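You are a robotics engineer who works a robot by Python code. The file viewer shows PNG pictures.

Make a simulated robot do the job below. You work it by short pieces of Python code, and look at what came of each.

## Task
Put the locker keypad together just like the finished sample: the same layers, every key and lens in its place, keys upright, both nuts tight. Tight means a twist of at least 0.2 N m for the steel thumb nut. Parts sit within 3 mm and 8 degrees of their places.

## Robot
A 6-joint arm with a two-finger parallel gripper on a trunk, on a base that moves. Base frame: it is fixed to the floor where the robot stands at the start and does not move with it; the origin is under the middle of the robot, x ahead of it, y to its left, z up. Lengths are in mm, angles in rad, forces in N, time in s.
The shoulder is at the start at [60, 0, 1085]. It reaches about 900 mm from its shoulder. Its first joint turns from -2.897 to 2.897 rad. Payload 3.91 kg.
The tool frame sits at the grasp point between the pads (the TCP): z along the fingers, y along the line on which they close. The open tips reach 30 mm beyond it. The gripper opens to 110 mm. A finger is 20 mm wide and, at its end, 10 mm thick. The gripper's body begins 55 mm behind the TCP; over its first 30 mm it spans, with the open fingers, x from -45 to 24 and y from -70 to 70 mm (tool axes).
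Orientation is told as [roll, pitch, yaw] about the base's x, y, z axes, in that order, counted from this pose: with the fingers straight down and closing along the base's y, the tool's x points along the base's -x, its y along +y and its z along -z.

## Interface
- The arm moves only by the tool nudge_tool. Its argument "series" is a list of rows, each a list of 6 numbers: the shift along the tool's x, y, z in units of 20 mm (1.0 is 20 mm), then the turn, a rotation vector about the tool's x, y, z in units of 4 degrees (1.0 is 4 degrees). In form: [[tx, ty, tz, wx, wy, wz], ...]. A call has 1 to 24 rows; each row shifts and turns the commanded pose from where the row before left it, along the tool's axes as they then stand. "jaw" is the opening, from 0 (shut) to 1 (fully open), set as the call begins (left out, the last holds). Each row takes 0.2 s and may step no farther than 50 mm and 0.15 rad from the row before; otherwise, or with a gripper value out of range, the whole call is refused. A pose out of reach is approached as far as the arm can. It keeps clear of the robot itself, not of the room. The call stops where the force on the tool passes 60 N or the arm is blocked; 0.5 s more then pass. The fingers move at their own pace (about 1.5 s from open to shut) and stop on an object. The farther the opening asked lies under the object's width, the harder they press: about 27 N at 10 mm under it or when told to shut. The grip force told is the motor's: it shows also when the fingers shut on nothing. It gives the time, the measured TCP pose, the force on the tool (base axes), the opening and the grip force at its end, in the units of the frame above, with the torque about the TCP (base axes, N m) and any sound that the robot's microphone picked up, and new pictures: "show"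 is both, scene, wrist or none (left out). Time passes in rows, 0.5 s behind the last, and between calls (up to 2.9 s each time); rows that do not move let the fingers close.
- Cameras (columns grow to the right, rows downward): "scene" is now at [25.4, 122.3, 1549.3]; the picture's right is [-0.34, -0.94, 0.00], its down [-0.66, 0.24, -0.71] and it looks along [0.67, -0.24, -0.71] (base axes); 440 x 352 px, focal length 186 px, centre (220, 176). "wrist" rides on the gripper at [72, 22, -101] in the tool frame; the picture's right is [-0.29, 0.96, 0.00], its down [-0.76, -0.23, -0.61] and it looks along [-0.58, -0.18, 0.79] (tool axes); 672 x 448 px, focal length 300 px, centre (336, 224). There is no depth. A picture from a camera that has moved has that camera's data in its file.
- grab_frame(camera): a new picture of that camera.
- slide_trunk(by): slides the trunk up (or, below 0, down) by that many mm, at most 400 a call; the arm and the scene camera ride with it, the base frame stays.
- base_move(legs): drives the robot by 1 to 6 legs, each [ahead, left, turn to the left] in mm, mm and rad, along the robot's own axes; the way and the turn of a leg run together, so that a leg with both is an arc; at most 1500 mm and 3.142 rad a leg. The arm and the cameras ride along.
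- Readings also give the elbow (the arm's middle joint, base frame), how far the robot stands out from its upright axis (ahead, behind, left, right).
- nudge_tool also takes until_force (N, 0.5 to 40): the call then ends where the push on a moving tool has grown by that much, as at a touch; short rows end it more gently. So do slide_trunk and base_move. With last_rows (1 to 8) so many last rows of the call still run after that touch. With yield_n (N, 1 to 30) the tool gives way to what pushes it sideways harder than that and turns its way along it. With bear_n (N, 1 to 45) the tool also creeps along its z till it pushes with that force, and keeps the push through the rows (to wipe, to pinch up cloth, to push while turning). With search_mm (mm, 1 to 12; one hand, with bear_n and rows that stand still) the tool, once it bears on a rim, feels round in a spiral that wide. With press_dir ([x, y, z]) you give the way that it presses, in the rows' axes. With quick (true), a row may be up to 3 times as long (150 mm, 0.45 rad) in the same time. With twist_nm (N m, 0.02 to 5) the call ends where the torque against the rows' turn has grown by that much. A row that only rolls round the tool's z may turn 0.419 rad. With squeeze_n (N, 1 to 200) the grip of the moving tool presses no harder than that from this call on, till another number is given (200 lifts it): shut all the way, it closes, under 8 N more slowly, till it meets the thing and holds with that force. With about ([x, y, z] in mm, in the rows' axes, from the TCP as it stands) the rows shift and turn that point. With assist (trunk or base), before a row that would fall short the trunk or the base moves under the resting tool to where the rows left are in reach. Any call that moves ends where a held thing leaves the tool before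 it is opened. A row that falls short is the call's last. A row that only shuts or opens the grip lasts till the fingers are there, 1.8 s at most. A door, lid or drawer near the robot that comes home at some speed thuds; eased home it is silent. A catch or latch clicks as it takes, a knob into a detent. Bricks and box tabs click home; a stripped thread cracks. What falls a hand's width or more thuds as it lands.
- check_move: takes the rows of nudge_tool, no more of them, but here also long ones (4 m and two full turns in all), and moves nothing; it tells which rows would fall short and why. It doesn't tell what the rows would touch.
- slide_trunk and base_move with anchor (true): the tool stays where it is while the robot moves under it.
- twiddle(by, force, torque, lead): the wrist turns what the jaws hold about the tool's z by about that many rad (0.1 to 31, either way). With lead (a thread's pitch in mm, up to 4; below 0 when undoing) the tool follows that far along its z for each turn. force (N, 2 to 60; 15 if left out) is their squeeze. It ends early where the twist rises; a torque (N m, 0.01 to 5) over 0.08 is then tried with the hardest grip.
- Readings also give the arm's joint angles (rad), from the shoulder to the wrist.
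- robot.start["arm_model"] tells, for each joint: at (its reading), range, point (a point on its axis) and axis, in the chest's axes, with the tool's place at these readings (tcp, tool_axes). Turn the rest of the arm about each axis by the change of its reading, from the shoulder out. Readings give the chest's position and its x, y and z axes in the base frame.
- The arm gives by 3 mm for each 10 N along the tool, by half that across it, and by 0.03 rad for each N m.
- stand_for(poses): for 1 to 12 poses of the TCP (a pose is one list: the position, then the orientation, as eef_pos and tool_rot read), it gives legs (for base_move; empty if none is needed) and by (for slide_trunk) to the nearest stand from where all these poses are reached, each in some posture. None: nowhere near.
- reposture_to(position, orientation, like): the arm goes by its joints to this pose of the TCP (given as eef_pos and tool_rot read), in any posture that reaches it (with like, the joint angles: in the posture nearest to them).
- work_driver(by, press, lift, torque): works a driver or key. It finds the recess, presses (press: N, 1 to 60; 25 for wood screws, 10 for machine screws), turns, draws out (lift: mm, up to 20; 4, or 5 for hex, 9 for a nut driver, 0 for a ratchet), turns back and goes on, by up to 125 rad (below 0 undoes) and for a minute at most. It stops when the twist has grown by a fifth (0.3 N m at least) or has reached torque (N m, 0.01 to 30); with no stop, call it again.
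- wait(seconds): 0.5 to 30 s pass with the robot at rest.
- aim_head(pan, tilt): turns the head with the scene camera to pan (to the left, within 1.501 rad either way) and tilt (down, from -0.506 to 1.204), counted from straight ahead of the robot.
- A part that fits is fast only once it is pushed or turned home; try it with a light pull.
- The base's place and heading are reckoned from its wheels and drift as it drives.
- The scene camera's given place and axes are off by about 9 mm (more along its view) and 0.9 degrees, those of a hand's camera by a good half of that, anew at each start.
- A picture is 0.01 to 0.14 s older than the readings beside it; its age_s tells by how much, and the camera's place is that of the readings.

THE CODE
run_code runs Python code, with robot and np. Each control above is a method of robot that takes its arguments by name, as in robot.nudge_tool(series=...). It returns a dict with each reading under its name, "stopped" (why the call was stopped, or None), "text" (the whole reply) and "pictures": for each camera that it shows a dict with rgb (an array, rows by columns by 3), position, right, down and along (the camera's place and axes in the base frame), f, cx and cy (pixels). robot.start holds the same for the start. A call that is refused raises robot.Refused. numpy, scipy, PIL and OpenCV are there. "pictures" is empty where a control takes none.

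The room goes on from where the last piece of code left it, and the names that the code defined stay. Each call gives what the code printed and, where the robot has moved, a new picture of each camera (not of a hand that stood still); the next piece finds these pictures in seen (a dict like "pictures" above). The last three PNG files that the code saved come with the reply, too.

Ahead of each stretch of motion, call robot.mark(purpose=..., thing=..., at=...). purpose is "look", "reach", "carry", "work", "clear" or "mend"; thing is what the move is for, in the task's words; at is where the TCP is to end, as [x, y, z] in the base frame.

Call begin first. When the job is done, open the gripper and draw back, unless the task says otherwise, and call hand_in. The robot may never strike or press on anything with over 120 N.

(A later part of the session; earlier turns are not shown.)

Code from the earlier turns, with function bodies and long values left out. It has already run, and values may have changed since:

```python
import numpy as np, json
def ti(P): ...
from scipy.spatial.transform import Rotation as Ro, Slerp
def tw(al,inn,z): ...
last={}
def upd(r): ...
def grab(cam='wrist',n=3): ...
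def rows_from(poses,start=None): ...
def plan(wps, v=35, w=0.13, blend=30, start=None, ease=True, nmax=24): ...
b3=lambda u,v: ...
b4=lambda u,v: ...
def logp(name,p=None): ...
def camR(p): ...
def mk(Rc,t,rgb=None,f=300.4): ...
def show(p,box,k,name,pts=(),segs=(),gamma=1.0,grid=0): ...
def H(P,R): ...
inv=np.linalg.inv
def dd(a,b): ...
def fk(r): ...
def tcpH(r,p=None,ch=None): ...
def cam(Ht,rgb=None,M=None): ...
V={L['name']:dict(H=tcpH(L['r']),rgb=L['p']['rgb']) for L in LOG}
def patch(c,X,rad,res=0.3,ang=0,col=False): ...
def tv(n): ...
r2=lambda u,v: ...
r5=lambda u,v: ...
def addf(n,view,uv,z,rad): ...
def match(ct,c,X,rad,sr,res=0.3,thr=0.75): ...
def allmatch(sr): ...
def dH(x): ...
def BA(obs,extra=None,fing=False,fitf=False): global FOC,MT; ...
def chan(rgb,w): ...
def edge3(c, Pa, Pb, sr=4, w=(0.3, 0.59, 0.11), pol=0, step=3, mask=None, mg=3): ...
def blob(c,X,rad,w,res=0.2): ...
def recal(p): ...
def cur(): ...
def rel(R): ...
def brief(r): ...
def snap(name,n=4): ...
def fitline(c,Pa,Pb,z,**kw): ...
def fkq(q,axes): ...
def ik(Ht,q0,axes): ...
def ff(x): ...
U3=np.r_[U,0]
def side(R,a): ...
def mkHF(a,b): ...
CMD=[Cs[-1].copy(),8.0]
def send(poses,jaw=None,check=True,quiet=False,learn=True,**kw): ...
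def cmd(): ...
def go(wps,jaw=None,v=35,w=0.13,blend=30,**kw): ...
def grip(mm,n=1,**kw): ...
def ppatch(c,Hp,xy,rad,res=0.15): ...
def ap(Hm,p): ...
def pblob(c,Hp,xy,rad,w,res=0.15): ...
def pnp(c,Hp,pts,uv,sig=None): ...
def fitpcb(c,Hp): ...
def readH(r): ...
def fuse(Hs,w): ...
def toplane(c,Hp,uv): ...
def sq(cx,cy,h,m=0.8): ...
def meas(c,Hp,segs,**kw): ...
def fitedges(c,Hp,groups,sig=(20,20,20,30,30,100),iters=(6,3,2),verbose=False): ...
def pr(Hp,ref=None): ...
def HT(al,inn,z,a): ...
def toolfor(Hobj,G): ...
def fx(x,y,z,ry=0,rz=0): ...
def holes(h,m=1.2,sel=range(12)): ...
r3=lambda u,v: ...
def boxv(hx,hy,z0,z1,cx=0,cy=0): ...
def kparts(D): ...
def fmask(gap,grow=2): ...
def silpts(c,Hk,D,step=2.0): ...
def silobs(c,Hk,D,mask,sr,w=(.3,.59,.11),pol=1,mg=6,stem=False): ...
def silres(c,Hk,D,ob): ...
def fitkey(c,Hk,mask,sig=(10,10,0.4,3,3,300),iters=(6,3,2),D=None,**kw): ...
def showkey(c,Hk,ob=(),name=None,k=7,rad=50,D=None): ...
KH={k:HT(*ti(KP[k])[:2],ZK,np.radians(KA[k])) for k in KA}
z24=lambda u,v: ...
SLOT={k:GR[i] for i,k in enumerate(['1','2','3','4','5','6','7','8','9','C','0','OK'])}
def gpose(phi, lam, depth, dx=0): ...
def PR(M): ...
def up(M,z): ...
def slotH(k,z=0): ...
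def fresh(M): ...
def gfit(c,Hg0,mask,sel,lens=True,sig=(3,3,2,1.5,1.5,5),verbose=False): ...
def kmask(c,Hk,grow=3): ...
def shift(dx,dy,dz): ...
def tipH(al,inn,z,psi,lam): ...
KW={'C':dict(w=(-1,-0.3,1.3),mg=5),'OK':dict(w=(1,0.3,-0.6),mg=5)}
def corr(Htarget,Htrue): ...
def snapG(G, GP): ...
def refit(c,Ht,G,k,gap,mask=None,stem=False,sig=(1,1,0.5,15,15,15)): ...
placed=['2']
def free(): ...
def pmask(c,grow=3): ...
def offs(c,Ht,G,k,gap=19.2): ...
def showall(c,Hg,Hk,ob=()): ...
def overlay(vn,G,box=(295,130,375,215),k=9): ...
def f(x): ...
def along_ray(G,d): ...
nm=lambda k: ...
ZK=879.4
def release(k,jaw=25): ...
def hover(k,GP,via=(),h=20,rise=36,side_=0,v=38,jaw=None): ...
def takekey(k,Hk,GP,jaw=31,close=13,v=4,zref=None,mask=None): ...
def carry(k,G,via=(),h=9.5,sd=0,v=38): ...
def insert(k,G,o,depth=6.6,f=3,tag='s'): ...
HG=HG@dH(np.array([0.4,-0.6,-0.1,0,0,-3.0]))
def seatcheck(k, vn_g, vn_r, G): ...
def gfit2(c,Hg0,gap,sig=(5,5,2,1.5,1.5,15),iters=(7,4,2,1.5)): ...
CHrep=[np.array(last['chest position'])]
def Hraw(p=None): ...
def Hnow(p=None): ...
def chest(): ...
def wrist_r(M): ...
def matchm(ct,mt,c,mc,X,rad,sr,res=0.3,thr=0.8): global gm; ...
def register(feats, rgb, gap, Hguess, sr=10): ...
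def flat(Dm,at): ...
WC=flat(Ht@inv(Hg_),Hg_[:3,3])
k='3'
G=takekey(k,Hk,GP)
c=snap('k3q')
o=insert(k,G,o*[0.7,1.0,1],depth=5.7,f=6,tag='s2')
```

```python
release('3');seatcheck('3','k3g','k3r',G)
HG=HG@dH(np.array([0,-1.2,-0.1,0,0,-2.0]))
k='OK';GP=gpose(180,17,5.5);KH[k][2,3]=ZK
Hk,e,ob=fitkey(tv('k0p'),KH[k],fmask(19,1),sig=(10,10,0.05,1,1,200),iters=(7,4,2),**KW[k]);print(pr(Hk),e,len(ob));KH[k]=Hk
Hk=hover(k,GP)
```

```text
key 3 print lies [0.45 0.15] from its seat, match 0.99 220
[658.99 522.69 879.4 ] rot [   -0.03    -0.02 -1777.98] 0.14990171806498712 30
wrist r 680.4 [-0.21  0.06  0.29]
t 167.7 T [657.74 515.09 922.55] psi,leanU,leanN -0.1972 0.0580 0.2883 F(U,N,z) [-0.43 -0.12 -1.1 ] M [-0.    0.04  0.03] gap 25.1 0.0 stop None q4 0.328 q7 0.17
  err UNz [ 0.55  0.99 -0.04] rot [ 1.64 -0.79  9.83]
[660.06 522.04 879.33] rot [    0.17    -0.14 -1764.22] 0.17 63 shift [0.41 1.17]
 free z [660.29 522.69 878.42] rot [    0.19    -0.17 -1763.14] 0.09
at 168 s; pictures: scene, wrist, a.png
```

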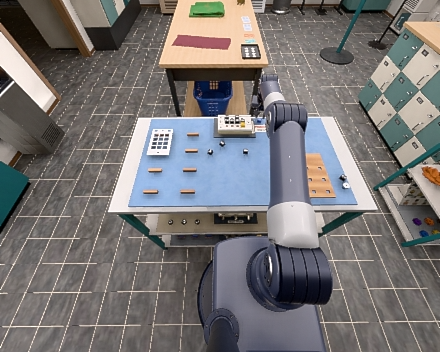

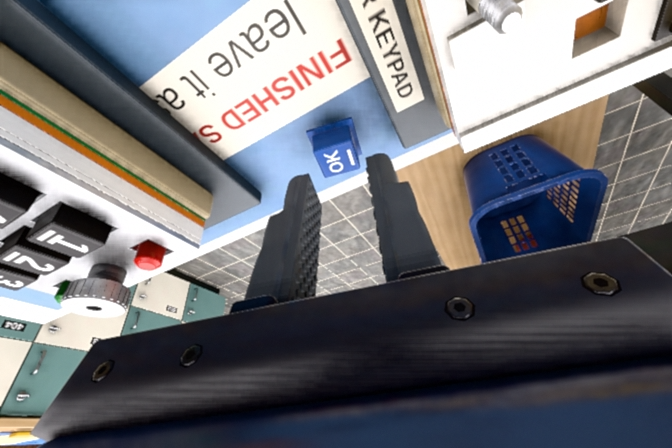

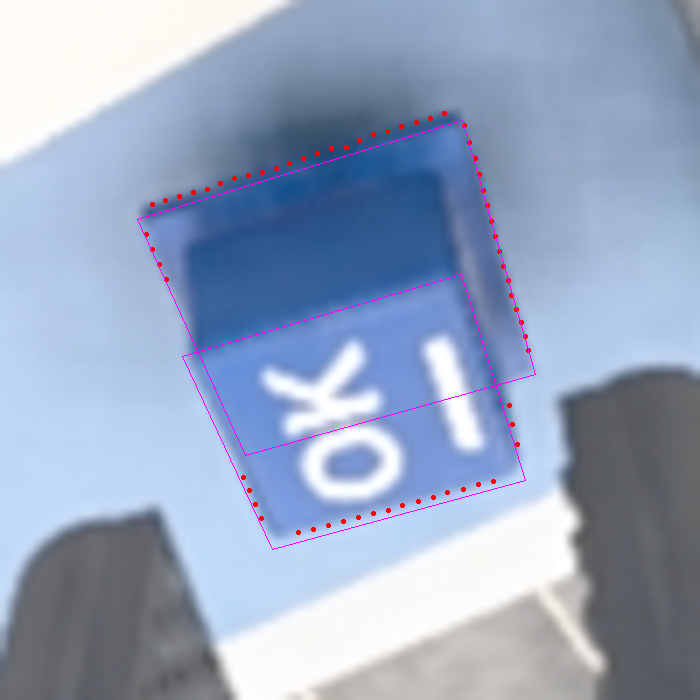

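```python
G=takekey(k,Hk,GP,jaw=29)
Hd=HT(670,395,ZK,np.radians(172));Ht=fresh(Hd@inv(G));print(rel(Ht[:3,:3]),wrist_r(Ht))
robot.mark(purpose="carry",thing="blue OK key",at=[*Ht[:3,3]])
P,R=cmd()
r=go([(P+[0,0,24],R),PR(up(Ht,22)),PR(up(Ht,6))],v=30,w=0.14,blend=10)
Hc_=corr(Ht,Hnow());print(CMD[0][2,3]-Hc_[2,3])
r=send(plan([PR(up(Hc_,-1.8))],v=2,start=cmd()),until_force=2.5)
c=snap('kOKd');print(pr(V['kOKd']['H']@G))
```

```text
open: size z 879.59 [659.5  523.06 879.79] rot [    0.14    -0.02 -1764.75] 0.11 55 in tool [-1.85 -1.96 25.36] want [-1.61 -0.   24.74]
gap 18.9 15.7
held 0.24 30 in tool [-1.65 -0.25 25.3 ] rot [ 0.58 -1.97  2.69]
[-1.71  0.29 -0.04] 629.5734065701624
t 173.4 T [660.14 396.96 909.78] psi,leanU,leanN -1.7132 0.2942 -0.0425 F(U,N,z) [-0.35  0.27 -0.2 ] M [-0.02  0.02  0.03] gap 18.9 16.0 stop None q4 0.744 q7 1.86
  err UNz [-0.96  0.44  0.69] rot [-1.34 -2.98 -0.22]
6.685034522961132
t 174.8 T [661.   396.93 903.06] psi,leanU,leanN -1.7117 0.2941 -0.0416 F(U,N,z) [-0.61  0.02  1.3 ] M [ 0.02 -0.05  0.  ] gap 18.9 16.0 stop None q4 0.745 q7 1.86
  err UNz [-0.83  0.74  2.28] rot [-1.89 -5.04  1.3 ]
[669.96 395.41 879.39] rot [   0.49    2.9  3003.43]
at 175 s; pictures: scene, wrist, b.png
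```

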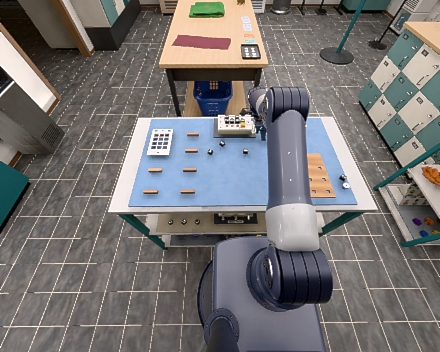

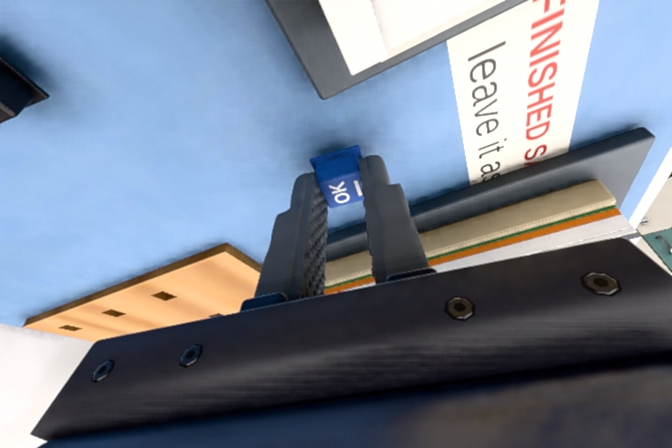

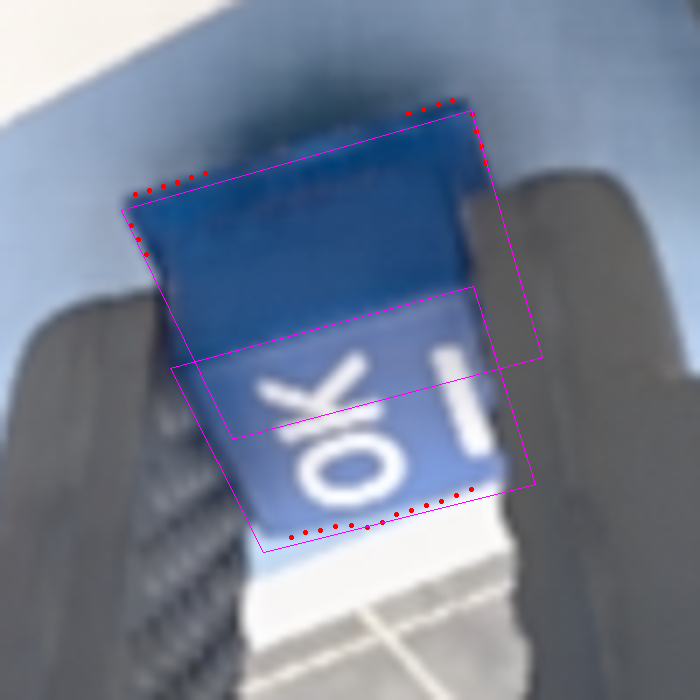

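```python
KH[k]=HT(670,395.4,ZK,3.0034)
robot.mark(purpose="clear",thing="blue OK key",at=[*(cmd()[0]+[0,0,22])])
r=grip(31,quiet=True)
GP=gpose(0,9.5,3.0);Hgp=fresh(KH[k]@GP);print(wrist_r(slotH('OK')@GP))
mid=fresh(KH[k]@gpose(-90,13,3.0));print(rel(mid[:3,:3]))
robot.mark(purpose="reach",thing="blue OK key",at=[*Hgp[:3,3]])
P,R=cmd();C0=H(P,R)
r=go([(P+[0,0,20],R),PR(up(mid,24)),PR(up(Hgp,18))],v=30,w=0.148,blend=8,nmax=24) if False else None
ps=plan([(P+[0,0,18],R)],v=12,start=cmd(),ease=False)
n=22
for i in range(1,n+1):
    s_=i/n;ps.append(PR(up(fresh(KH[k]@gpose(-180+180*s_,17-7.5*s_,5.5-2.5*s_)),18+3*np.sin(np.pi*s_))))
r=send(ps)
def look(k,GP):
    c=snap('k'+k+'h');m=fmask(last['finger_gap'],1)
    Hk,e,ob=fitkey(c,KH[k],m,sig=(10,10,0.05,1,1,200),iters=(7,4,2),**KW.get(k,{}));print(pr(Hk),round(e,2),len(ob),'shift',(inv(KH[k])@Hk)[:2,3]);KH[k]=Hk
    Hk2,e,ob2=fitkey(c,Hk,m,sig=(10,10,5,1,1,200),iters=(2,),**KW.get(k,{}));print(' free z',pr(Hk2),round(e,2))
    showkey(c,Hk,ob,'a.png');return Hk
Hk=look(k,GP)
```

```text
687.0283210695185
[-0.14  0.03  0.22]
t 180.9 T [676.3  393.87 924.29] psi,leanU,leanN 1.4352 -0.1647 0.0223 F(U,N,z) [ 0.26 -0.25  0.1 ] M [-0.02  0.04 -0.01] gap 31.0 0.0 stop None q4 0.805 q7 -1.66
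  err UNz [ 1.4  -0.84  0.3 ] rot [-0.01  1.17  2.66]
[670.87 394.81 879.41] rot [   0.02   -0.01 3004.54] 0.07 61 shift [-0.94  0.46]
 free z [670.94 394.79 879.53] rot [   0.02   -0.03 3004.39] 0.07
at 181 s; pictures: scene, wrist, a.png
```

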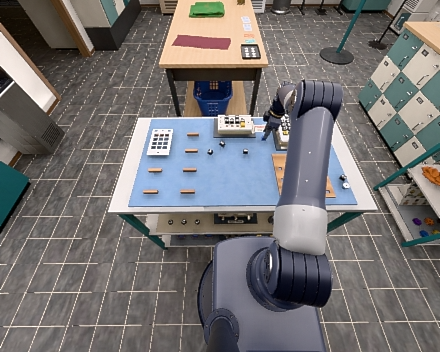

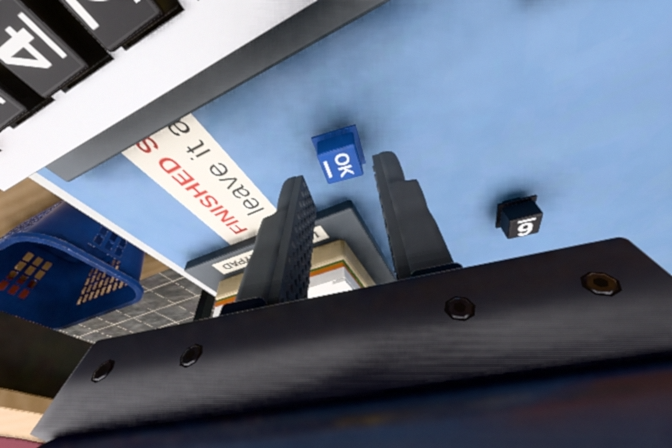

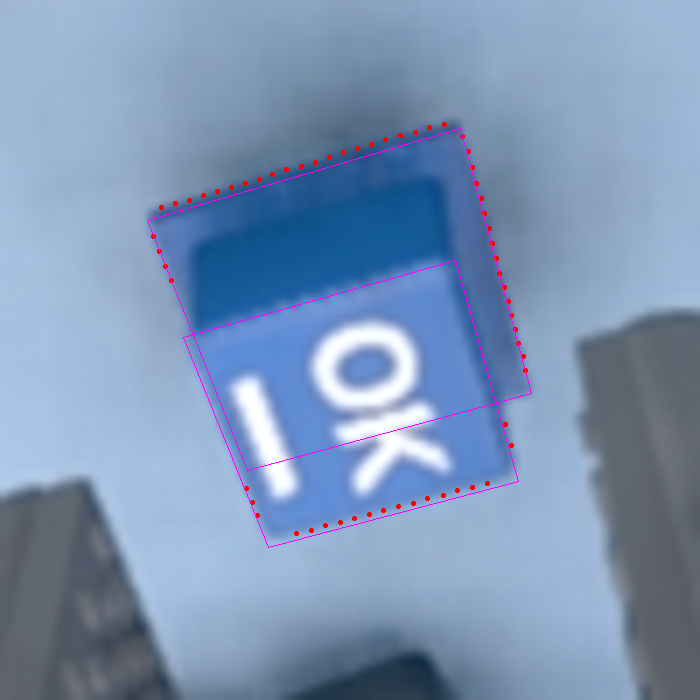

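```python
def tipdepth(G):
    # how far the finger's two end corners lie under the key's top
    return -ap(inv(G),[[10,0,30],[-10,0,30]])[:,2]
def openfit(k,Hk,tag,zref,mask=0):
    kw=KW.get(k,{});c=snap('k'+k+tag);m=fmask(last['finger_gap'],1)|mask;Ha=V['k'+k+tag]['H']
    Hk1,e,ob=fitkey(c,Hk,m,sig=(10,10,3,1,1,200),iters=(4,2,2),**kw);zs=Hk1[2,3];Hk1[2,3]=0.5*(zs+0.45)+0.5*zref
    Hk1,e,ob=fitkey(c,Hk1,m,sig=(10,10,0.01,0.5,0.5,200),iters=(3,2),**kw);Ga=inv(Ha)@Hk1
    print('open: size z %.2f'%zs,pr(Hk1),round(e,2),len(ob),'in tool',Ga[:3,3],'tip depths',tipdepth(Ga));showkey(c,Hk1,ob,'b.png');return Hk1,Ga,Ha
def takeshallow(k,Hk,GP,jaw=31,close=12,tol=0.55):
    kw=KW.get(k,{});off=H(np.array([0,0.45,0]),np.eye(3))
    Hc_=corr(Hk@GP@off,V['k'+k+'h']['H']);dz=CMD[0][2,3]-Hc_[2,3]
    r=send(plan([PR(up(Hc_,dz*0.6)),PR(Hc_)],v=4,blend=2,start=cmd()),jaw=jaw,until_force=5,quiet=True)
    if r['stopped']: brief(r);raise RuntimeError('touch')
    Hk1,Ga,Ha=openfit(k,Hk,'a',ZK);want=tipdepth(inv(GP)).mean()
    if abs(tipdepth(Ga).mean()-want)>tol:
        r=send([PR(corr(Hk1@GP@off,Ha))],learn=False,quiet=True);Hk1,Ga,Ha=openfit(k,Hk1,'a',ZK)
    if abs(Ga[1,3])>2.5 or abs(tipdepth(Ga).mean()-want)>1.0: raise RuntimeError('off')
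    r=grip(close,quiet=True);print('gap',r['finger_gap'],r['finger_force'])
    c=snap('k'+k+'g');Ht=V['k'+k+'g']['H'];G0=snapG(Ga,GP)
    Hk2,e,ob=fitkey(c,Ht@G0,fmask(r['finger_gap'],1),sig=(1,1,0.02,2,2,3),iters=(3,2,2),**kw);G=inv(Ht)@Hk2
    print('held',round(e,2),len(ob),'in tool',G[:3,3],'rot',Ro.from_matrix((GP@G)[:3,:3]).as_rotvec()*1000,'tip depths',tipdepth(G))
    showkey(c,Hk2,ob,'b.png');return G
G=takeshallow(k,Hk,GP)
```

```text
open: size z 879.76 [670.66 395.86 879.81] rot [  -0.04   -0.11 3005.12] 0.09 70 in tool [-0.52 -0.84 27.3 ] tip depths [4.4  1.08]
gap 19.3 16.5
held 0.1 46 in tool [-0.37 -0.19 27.28] rot [-0.07  0.96  0.91] tip depths [4.4  1.08]
at 184 s; pictures: scene, wrist, b.png
```

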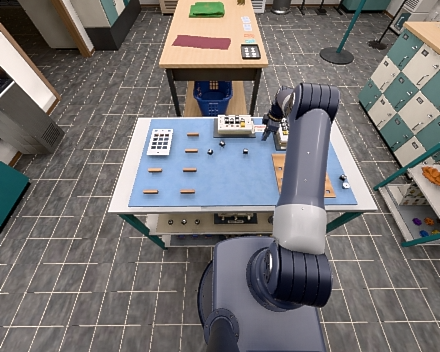

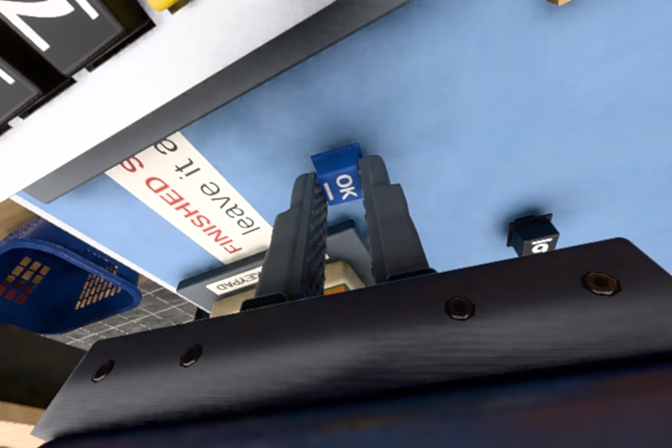

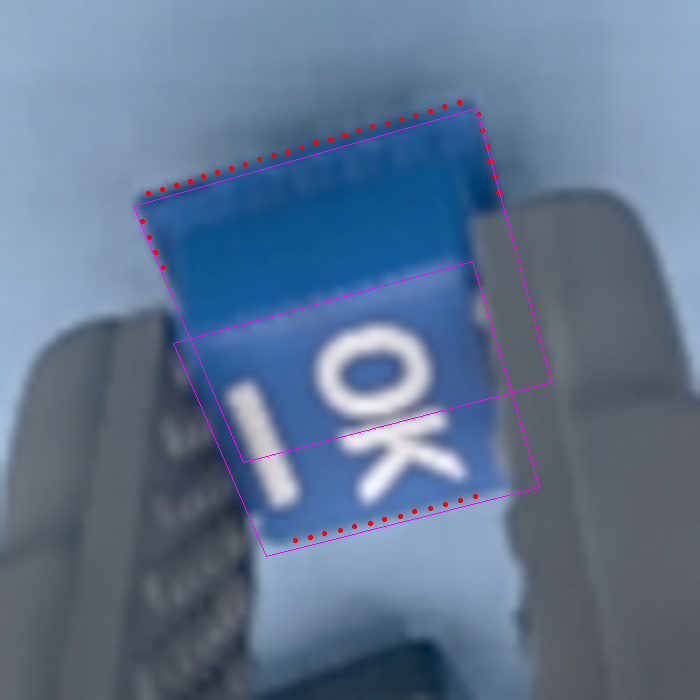

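```python
o=carry(k,G,h=10.5)
```

```text
to [563.56 494.92 952.88] [ 0.02 -0.    0.17] wrist r 687.4
t 186.9 T [563.58 494.83 953.32] psi,leanU,leanN 0.0163 -0.0014 0.1657 F(U,N,z) [ 0.63 -0.43 -0.2 ] M [0.   0.   0.01] gap 19.3 15.9 stop None q4 0.243 q7 0.07
  err UNz [ 0.02 -0.09  0.44] rot [-0.3  -1.34  0.79]
guide [-0.05 -0.36  0.31] rot [-0.67  5.65  1.49] 0.17 125 | stem [-0.13  0.24  4.31] rot [-0.66 -5.33 -0.71]
at 187 s; pictures: scene, wrist, a.png
```

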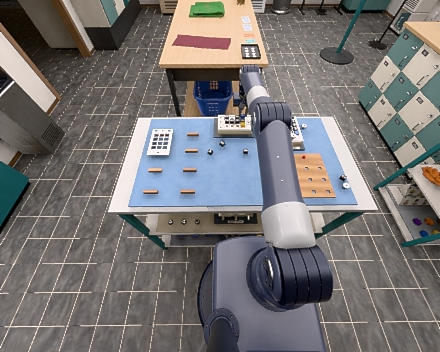

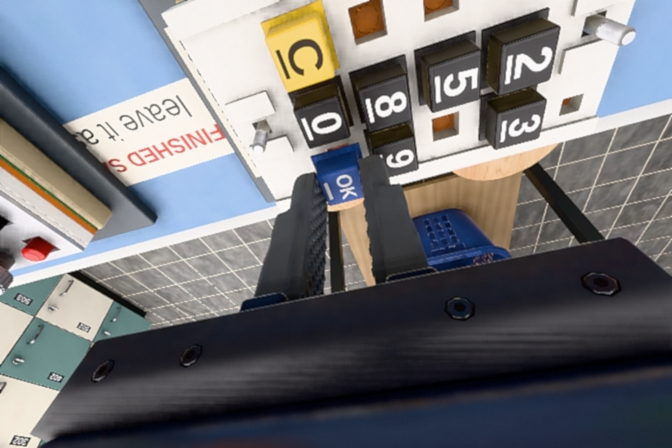

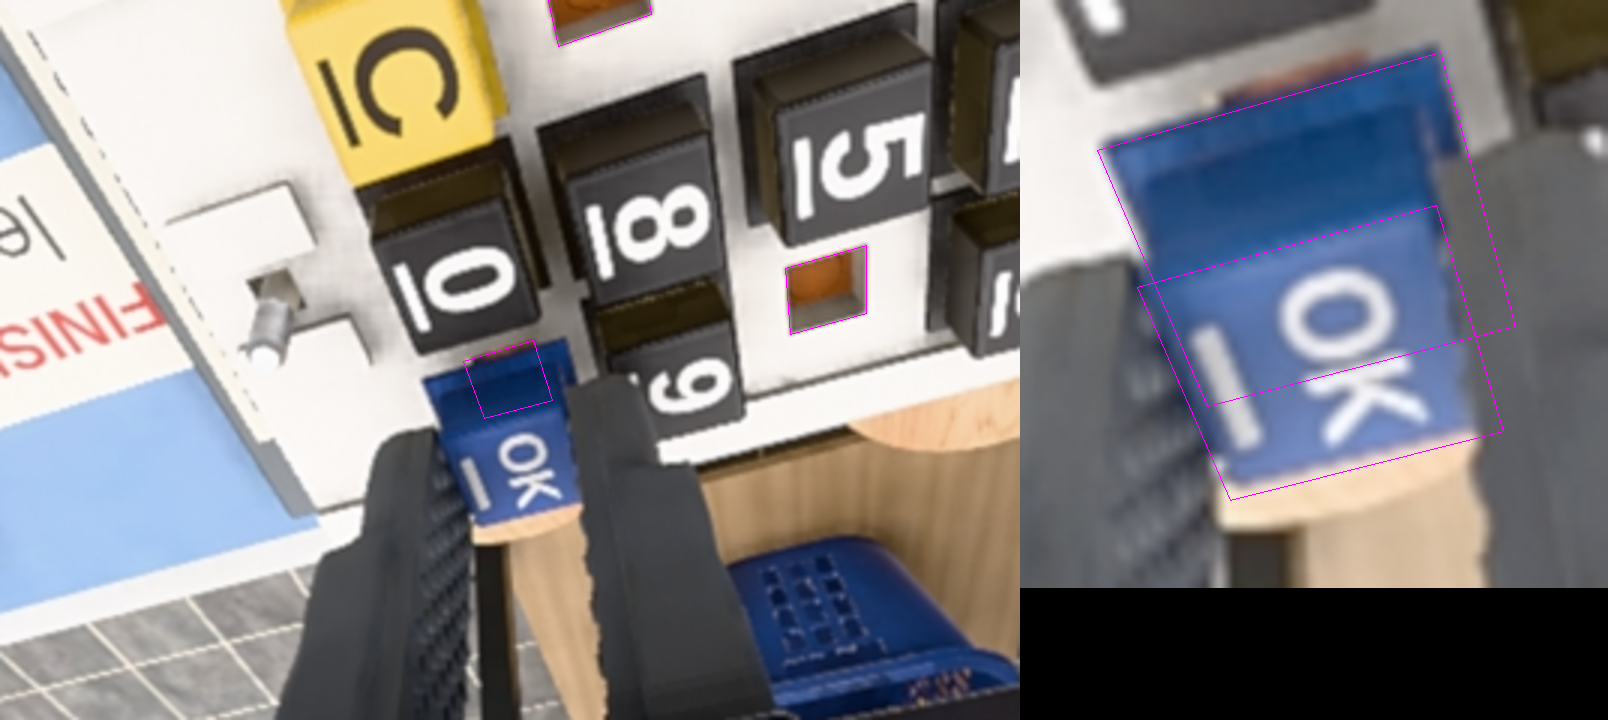

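```python
o=insert(k,G,o*[0.7,0.7,1],depth=1.3,f=6)
```

```text
t 187.8 T [563.95 495.04 949.59] psi,leanU,leanN 0.0166 -0.0014 0.1672 F(U,N,z) [ 0.61 -0.53  2.1 ] M [-0.02 -0.05 -0.01] gap 19.3 16.7 stop None q4 0.239 q7 0.06
  err UNz [0.22 0.04 2.27] rot [ 1.3  -1.25  0.99]
guide [ 0.04 -0.46  0.11] rot [-0.73  8.01  0.21] 0.2 131 | stem [0.12 0.   0.85] rot [-0.71 -9.26  0.87]
at 188 s; pictures: scene, wrist, a.png
```

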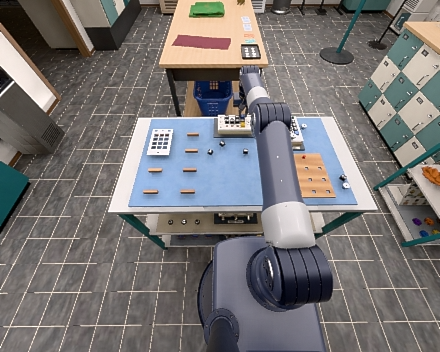

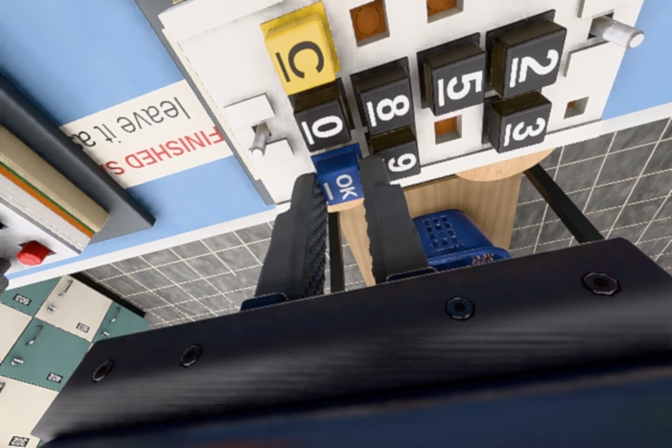

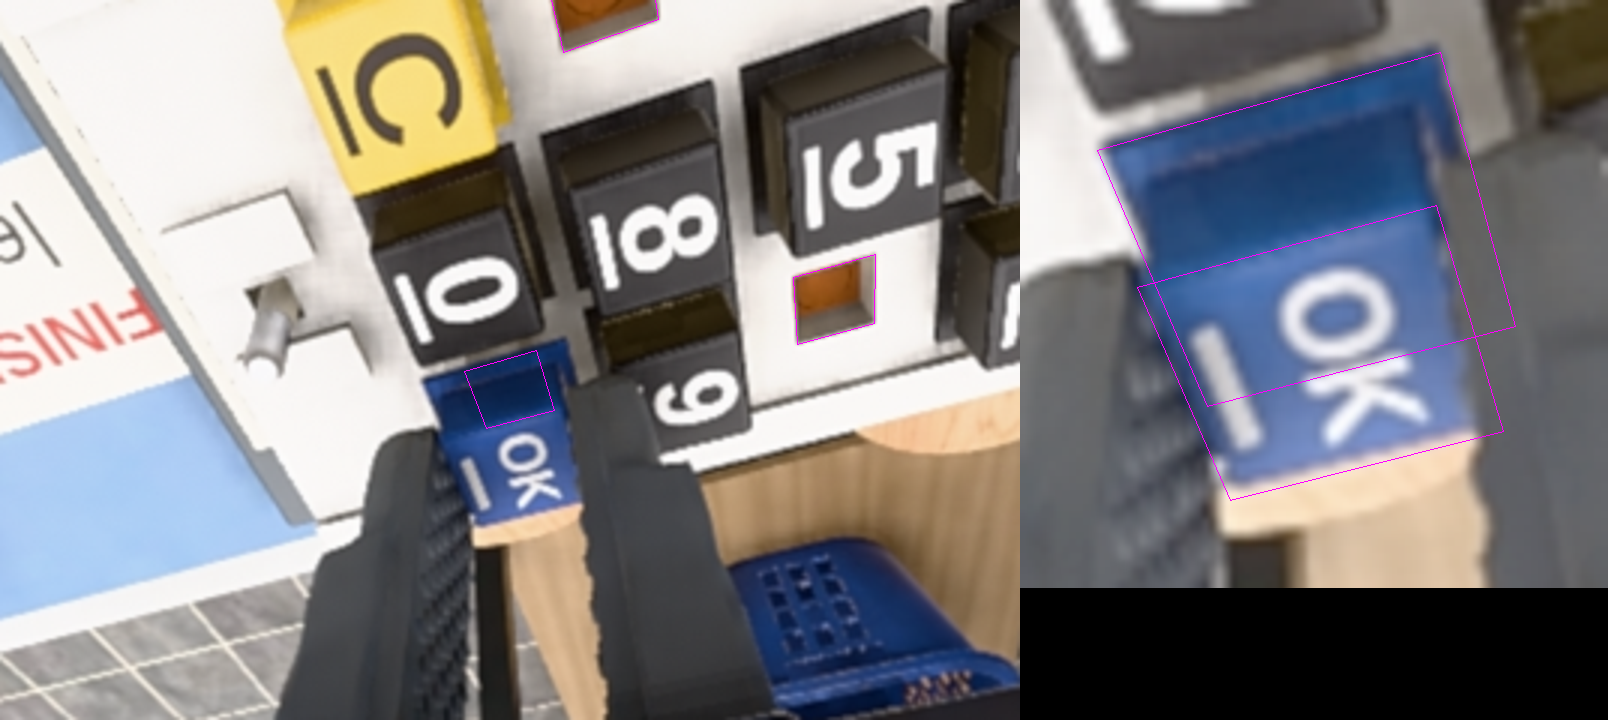

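```python
r=send([shift(-0.5,0,0.3),shift(-0.9,0,0.2),shift(-0.9,0,0),shift(-0.9,0,0),shift(-0.9,0,0)],learn=False)
c=snap('kOKs2');Ht=V['kOKs2']['H'];o,Hg=offs(c,Ht,G,k);showall(c,Hg,Ht@G)
```

```text
t 188.9 T [563.16 493.98 948.88] psi,leanU,leanN 0.0166 -0.0042 0.1665 F(U,N,z) [-1.22  0.55  2.5 ] M [0.02 0.06 0.01] gap 19.3 16.4 stop None q4 0.250 q7 0.06
  | mean force: [-0.04, -0.4, 2.48]
  err UNz [-0.59 -0.12  1.56] rot [0.59 1.51 1.41]
guide [-0.29  0.17  0.51] rot [-1.02  9.05  0.25] 0.23 139 | stem [-0.62  0.32 -0.26] rot [ 2.35 -9.62  1.27]
at 189 s; pictures: scene, wrist, a.png
```

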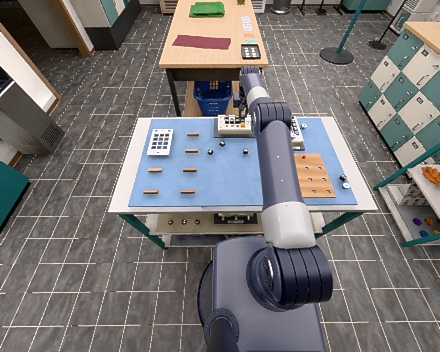

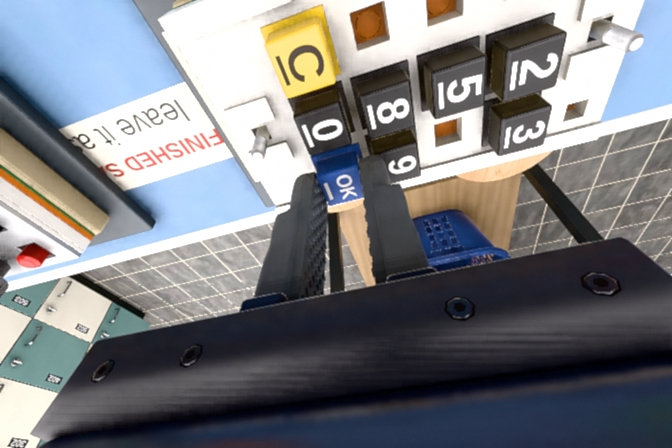

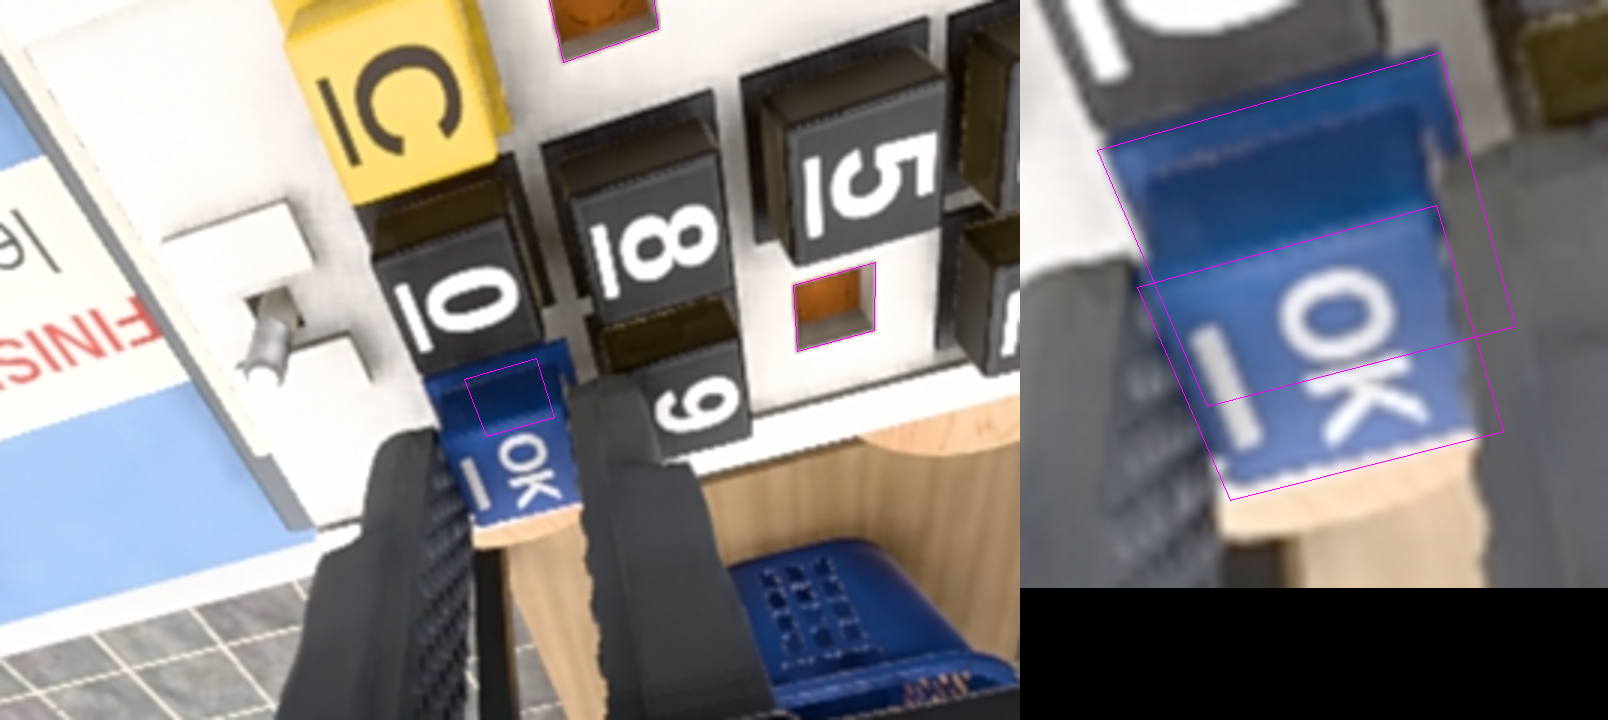

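```python
def relmotion(v0,v1,pts):
    gap=V[v0]['r']['finger_gap'];Ht=register([(v0,X,rad) for X,rad in pts],V[v1]['rgb'],V[v1]['r']['finger_gap'],V[v1]['H'],sr=4)
    a=ap(V[v0]['H'],[0,0,45]);b=ap(Ht,[0,0,45]);print(v0,'->',v1,HG[:3,:3].T@(b-a),'rot',Ro.from_matrix(Ht[:3,:3]@V[v0]['H'][:3,:3].T).as_rotvec()*1000)
pts=[(ap(slotH(k_,0.7),[0,0,0]),7) for k_ in placed]+[(ap(HG,SLOT[k_]),8) for k_ in '476']+[(ap(HG,[34,71,0]),6),(tw(650,470,858.7),9),(tw(650,495,858.7),9),(tw(680,465,858.7),9),(ap(HG,[-12,-63,2.6]),6)]
relmotion('kOKp','kOKs',pts);relmotion('kOKs','kOKs2',pts)
```

```text
register 12 [-0.1  -0.14  0.32 -0.02 -0.03  0.89] res 0.1
kOKp -> kOKs [ 0.16 -0.25 -3.4 ] rot [1.53 0.2  1.2 ]
register 12 [ 0.59  0.36 -0.19  0.07 -0.22  0.03] res 0.07
kOKs -> kOKs2 [-0.84  0.27 -0.91] rot [-1.17  2.35  0.46]
at 189 s; pictures: none, as the robot has not moved
```

```python
def release(k,jaw=25,lift=0.0):
    robot.mark(purpose="clear",thing=nm(k),at=[*(cmd()[0]+[0,0,35])])
    r=send([shift(0,0,lift)]*(2 if lift else 1),jaw=jaw,check=False,learn=False);placed.append(k);c=snap('k'+k+'r',3);show(c,(250,70,450,250),5,'c.png')
release('OK',24.5);seatcheck('OK','kOKg','kOKr',G)
```

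```text
t 189.5 T [564.66 493.6  948.84] psi,leanU,leanN 0.0152 -0.0044 0.1653 F(U,N,z) [ 0.1  -0.02  2.8 ] M [-0.04  0.07 -0.01] gap 23.9 0.1 stop None q4 0.248 q7 0.06
  | mean force: [-0.06, 0.19, 2.55]
  err UNz [ 0.91 -0.5   1.52] rot [-0.61  1.93  0.14]
key OK print lies [-0.3 -0. ] from its seat, match 0.98 134
at 190 s; pictures: scene, wrist, c.png
```

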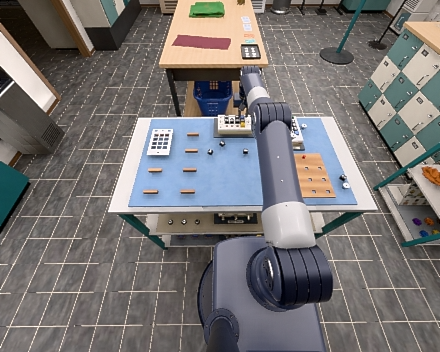

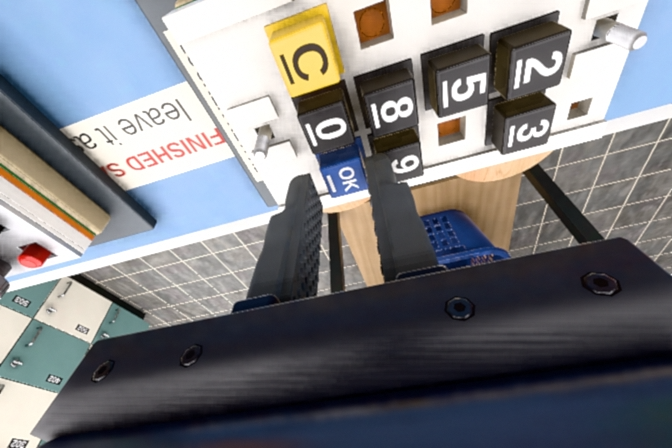

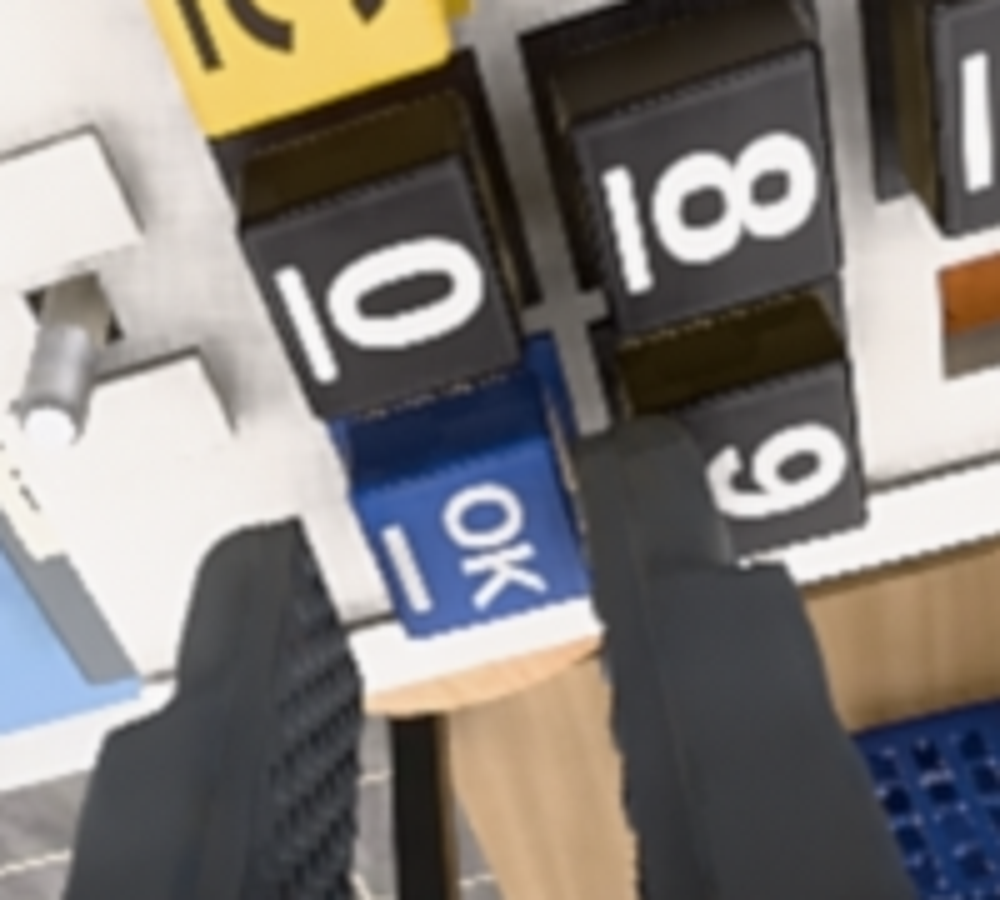

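```python
def rebase(legs,feats,name):
    global WC,CHrep
    Hb=Hnow();r=upd(robot.base_move(legs=legs));print(r['stopped'],r['robot x, y, heading'],r['chest position'],[l for l in r['text'].split('\n')[14:]])
    CHrep=[np.array(r['chest position'])];p=grab();Hr_=Hraw(p);Hg_=WC@Hr_
    Ht=register(feats,p['rgb'],r['finger_gap'],Hg_)
    WC=flat(Ht@inv(Hr_),Hr_[:3,3]);CMD[0]=fresh(flat(Hnow(p)@inv(Hb),Hb[:3,3])@CMD[0]);CMD[1]=4
    V[name]=dict(H=Ht,H0=Ht,rgb=p['rgb'],r=dict(last,pictures=None))
    print('chest',ti(chest()[:3,3]),'tool',ti(Hnow()[:3,3]),'cmd',ti(CMD[0][:3,3]))
k='6';GP=gpose(0,9,2.2);KH[k][2,3]=ZK;Hgp=fresh(KH[k]@GP)
robot.mark(purpose="reach",thing="key 6",at=[*Hgp[:3,3]])
P,R=cmd()
r=go([(P+[0,0,28],R),(Hgp[:3,3]+117*U3+[0,0,75],Hgp[:3,:3])],blend=14)
ft=[('W8',KH['6'][:3,3],8),('W8',KH['4'][:3,3],8),('W8',KH['1'][:3,3],8),('W6',tw(621.7,443.4,870),7),('W4',tw(778,335.6,870),6),('W4',tw(786.7,217.5,865.5),9),('kOKp',ap(slotH('C',0.7),[0,0,0]),8)]
rebase([[0,117,0]],ft,'B2')
```

```text
t 191.7 T [689.41 301.65 983.24] psi,leanU,leanN -0.1183 0.0152 0.1596 F(U,N,z) [ 0.35 -0.78 -0.4 ] M [0.02 0.01 0.01] gap 23.9 0.0 stop None q4 1.379 q7 -0.02
  err UNz [-1.16 -1.74  1.41] rot [4.25 3.23 1.03]
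None [1045.7, -639.8, 1.777] [1046.4, -641.5, 1128.7] ['head pan, tilt: [-0.002, 1.002]']
register 3 [-0.49  0.15  0.08 -0.01  0.22  4.  ] res 0.24
chest [ 502.62 -285.71 1128.7 ] tool [571.06 300.7  981.99] cmd [572.07 302.22 982.01]
at 193 s; pictures: scene, wrist
```

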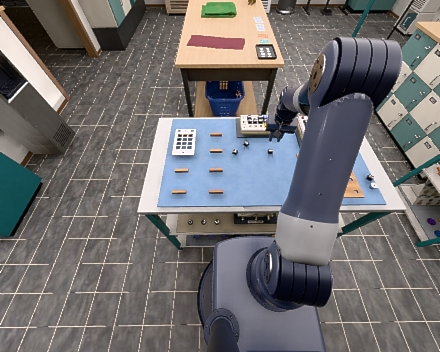

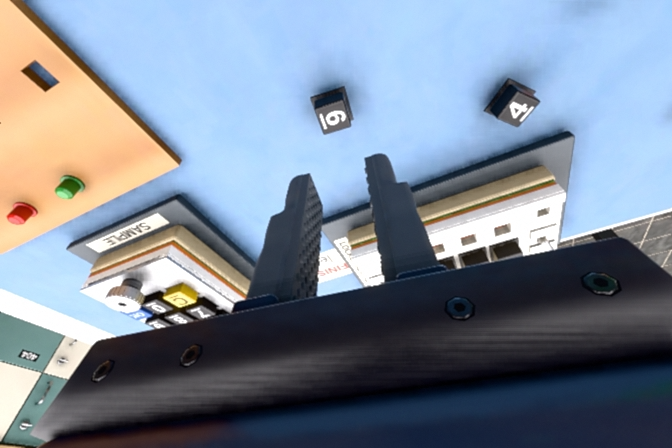

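```python
print(wrist_r(slotH('6')@GP))
r=go([PR(up(Hgp,18))],v=25,jaw=31)
Hk=look(k,GP)
G=takeshallow(k,Hk,GP)
o=carry(k,G,h=10.5)
```

```text
688.349449583701
t 194.4 T [571.82 302.09 925.05] psi,leanU,leanN -0.1165 0.0167 0.1560 F(U,N,z) [-0.12 -0.59 -0.5 ] M [-0.01 -0.02  0.05] gap 31.2 0.0 stop None q4 1.386 q7 -0.02
  err UNz [-1.75 -1.29  0.22] rot [0.52 1.49 2.46]
[574.58 308.27 879.37] rot [  -0.07   -0.1  1459.63] 0.09 59 shift [ 0.28 -0.41]
 free z [574.69 308.68 878.67] rot [  -0.04   -0.1  1459.85] 0.05
open: size z 879.19 [575.01 307.91 879.52] rot [  -0.02   -0.2  1461.12] 0.08 68 in tool [-0.61  0.09 28.33] tip depths [3.31 0.18]
gap 19.1 18.7
held 0.13 46 in tool [-0.64 -0.47 28.34] rot [0.07 0.26 0.16] tip depths [3.31 0.17]
to [509.29 493.86 953.92] [ 0.02 -0.    0.16] wrist r 688.2
t 199.1 T [506.99 493.6  955.29] psi,leanU,leanN 0.0194 -0.0052 0.1554 F(U,N,z) [ 1.16 -0.33  0.  ] M [-0.04  0.02  0.05] gap 19.2 16.6 stop None q4 0.234 q7 -0.03
  err UNz [-2.3  -0.25  1.37] rot [-1.32  2.19  3.72]
guide [0.15 1.01 0.27] rot [-0.78  0.44  4.28] 0.19 177 | stem [-0.37  1.31  5.16] rot [ 3.    0.84 -0.56]
at 199 s; pictures: scene, wrist, b.png, a.png
```

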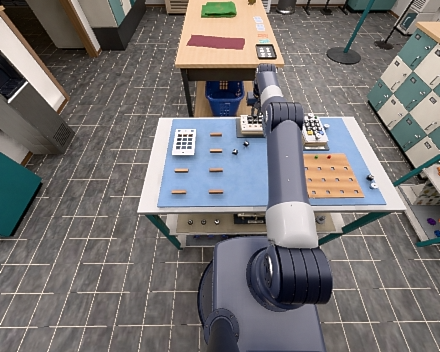

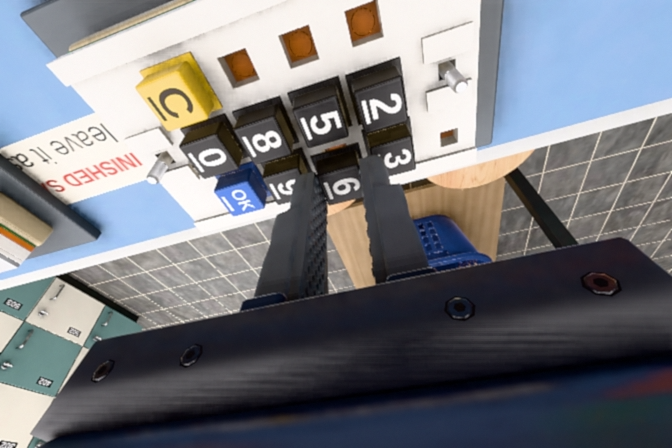

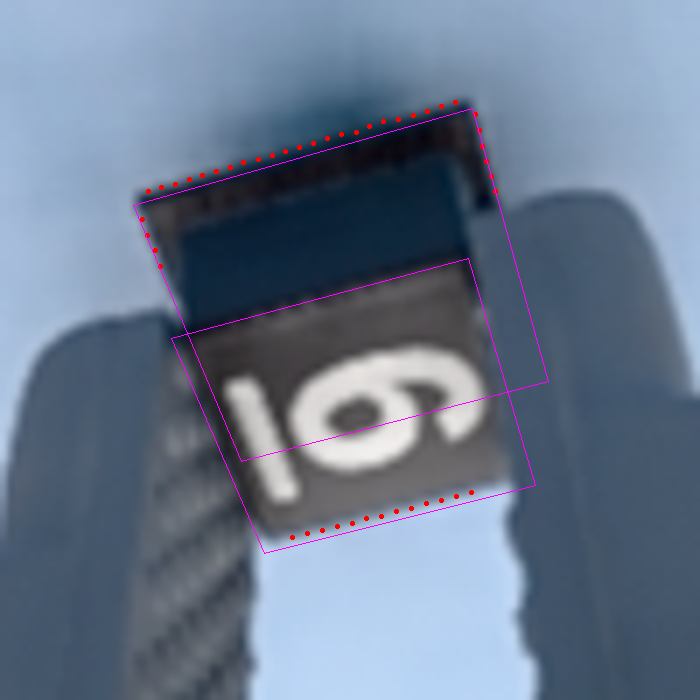

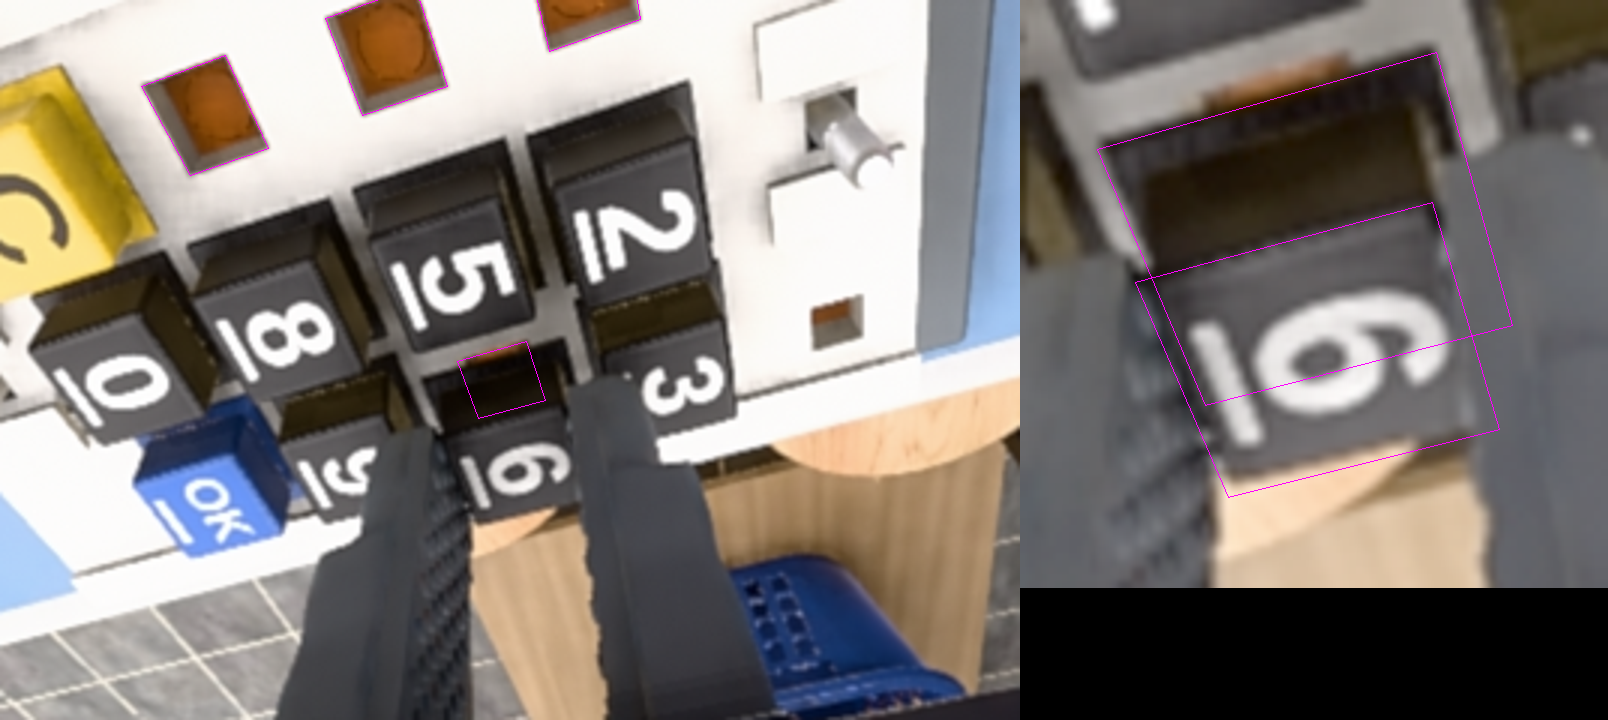

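```python
def twostep(k,G,o,aim,depth,f=6,z1=2.1):
    d=np.array(aim)-o[:2]
    r=send([shift(d[0]*.6,d[1]*.6,-(o[2]-z1)*0.3),shift(d[0]*.85,d[1]*.85,-(o[2]-z1))],learn=False,quiet=True)
    c=snap('k'+k+'q');o,Hg=offs(c,V['k'+k+'q']['H'],G,k)
    d=o-np.r_[aim,0];d[:2]*=0.85
    return insert(k,G,d,depth=depth,f=f)
o=twostep(k,G,o,(-0.55,0),depth=1.3)
```

```text
guide [0.21 0.64 0.28] rot [-1.84  0.99  4.53] 0.2 180 | stem [-0.01  0.11  1.16] rot [ 3.75  0.07 -0.47]
t 200.9 T [508.45 493.64 949.47] psi,leanU,leanN 0.0193 -0.0036 0.1575 F(U,N,z) [0.66 1.3  0.9 ] M [ 0.05 -0.02  0.03] gap 19.2 16.6 stop None q4 0.250 q7 -0.03
  err UNz [-1.73  0.41  0.87] rot [1.08 0.31 2.79]
guide [0.41 0.86 0.9 ] rot [-3.52  0.86  4.03] 0.17 185 | stem [-0.51 -0.08 -1.23] rot [ 4.12 -1.77 -0.71]
at 201 s; pictures: scene, wrist, a.png
```

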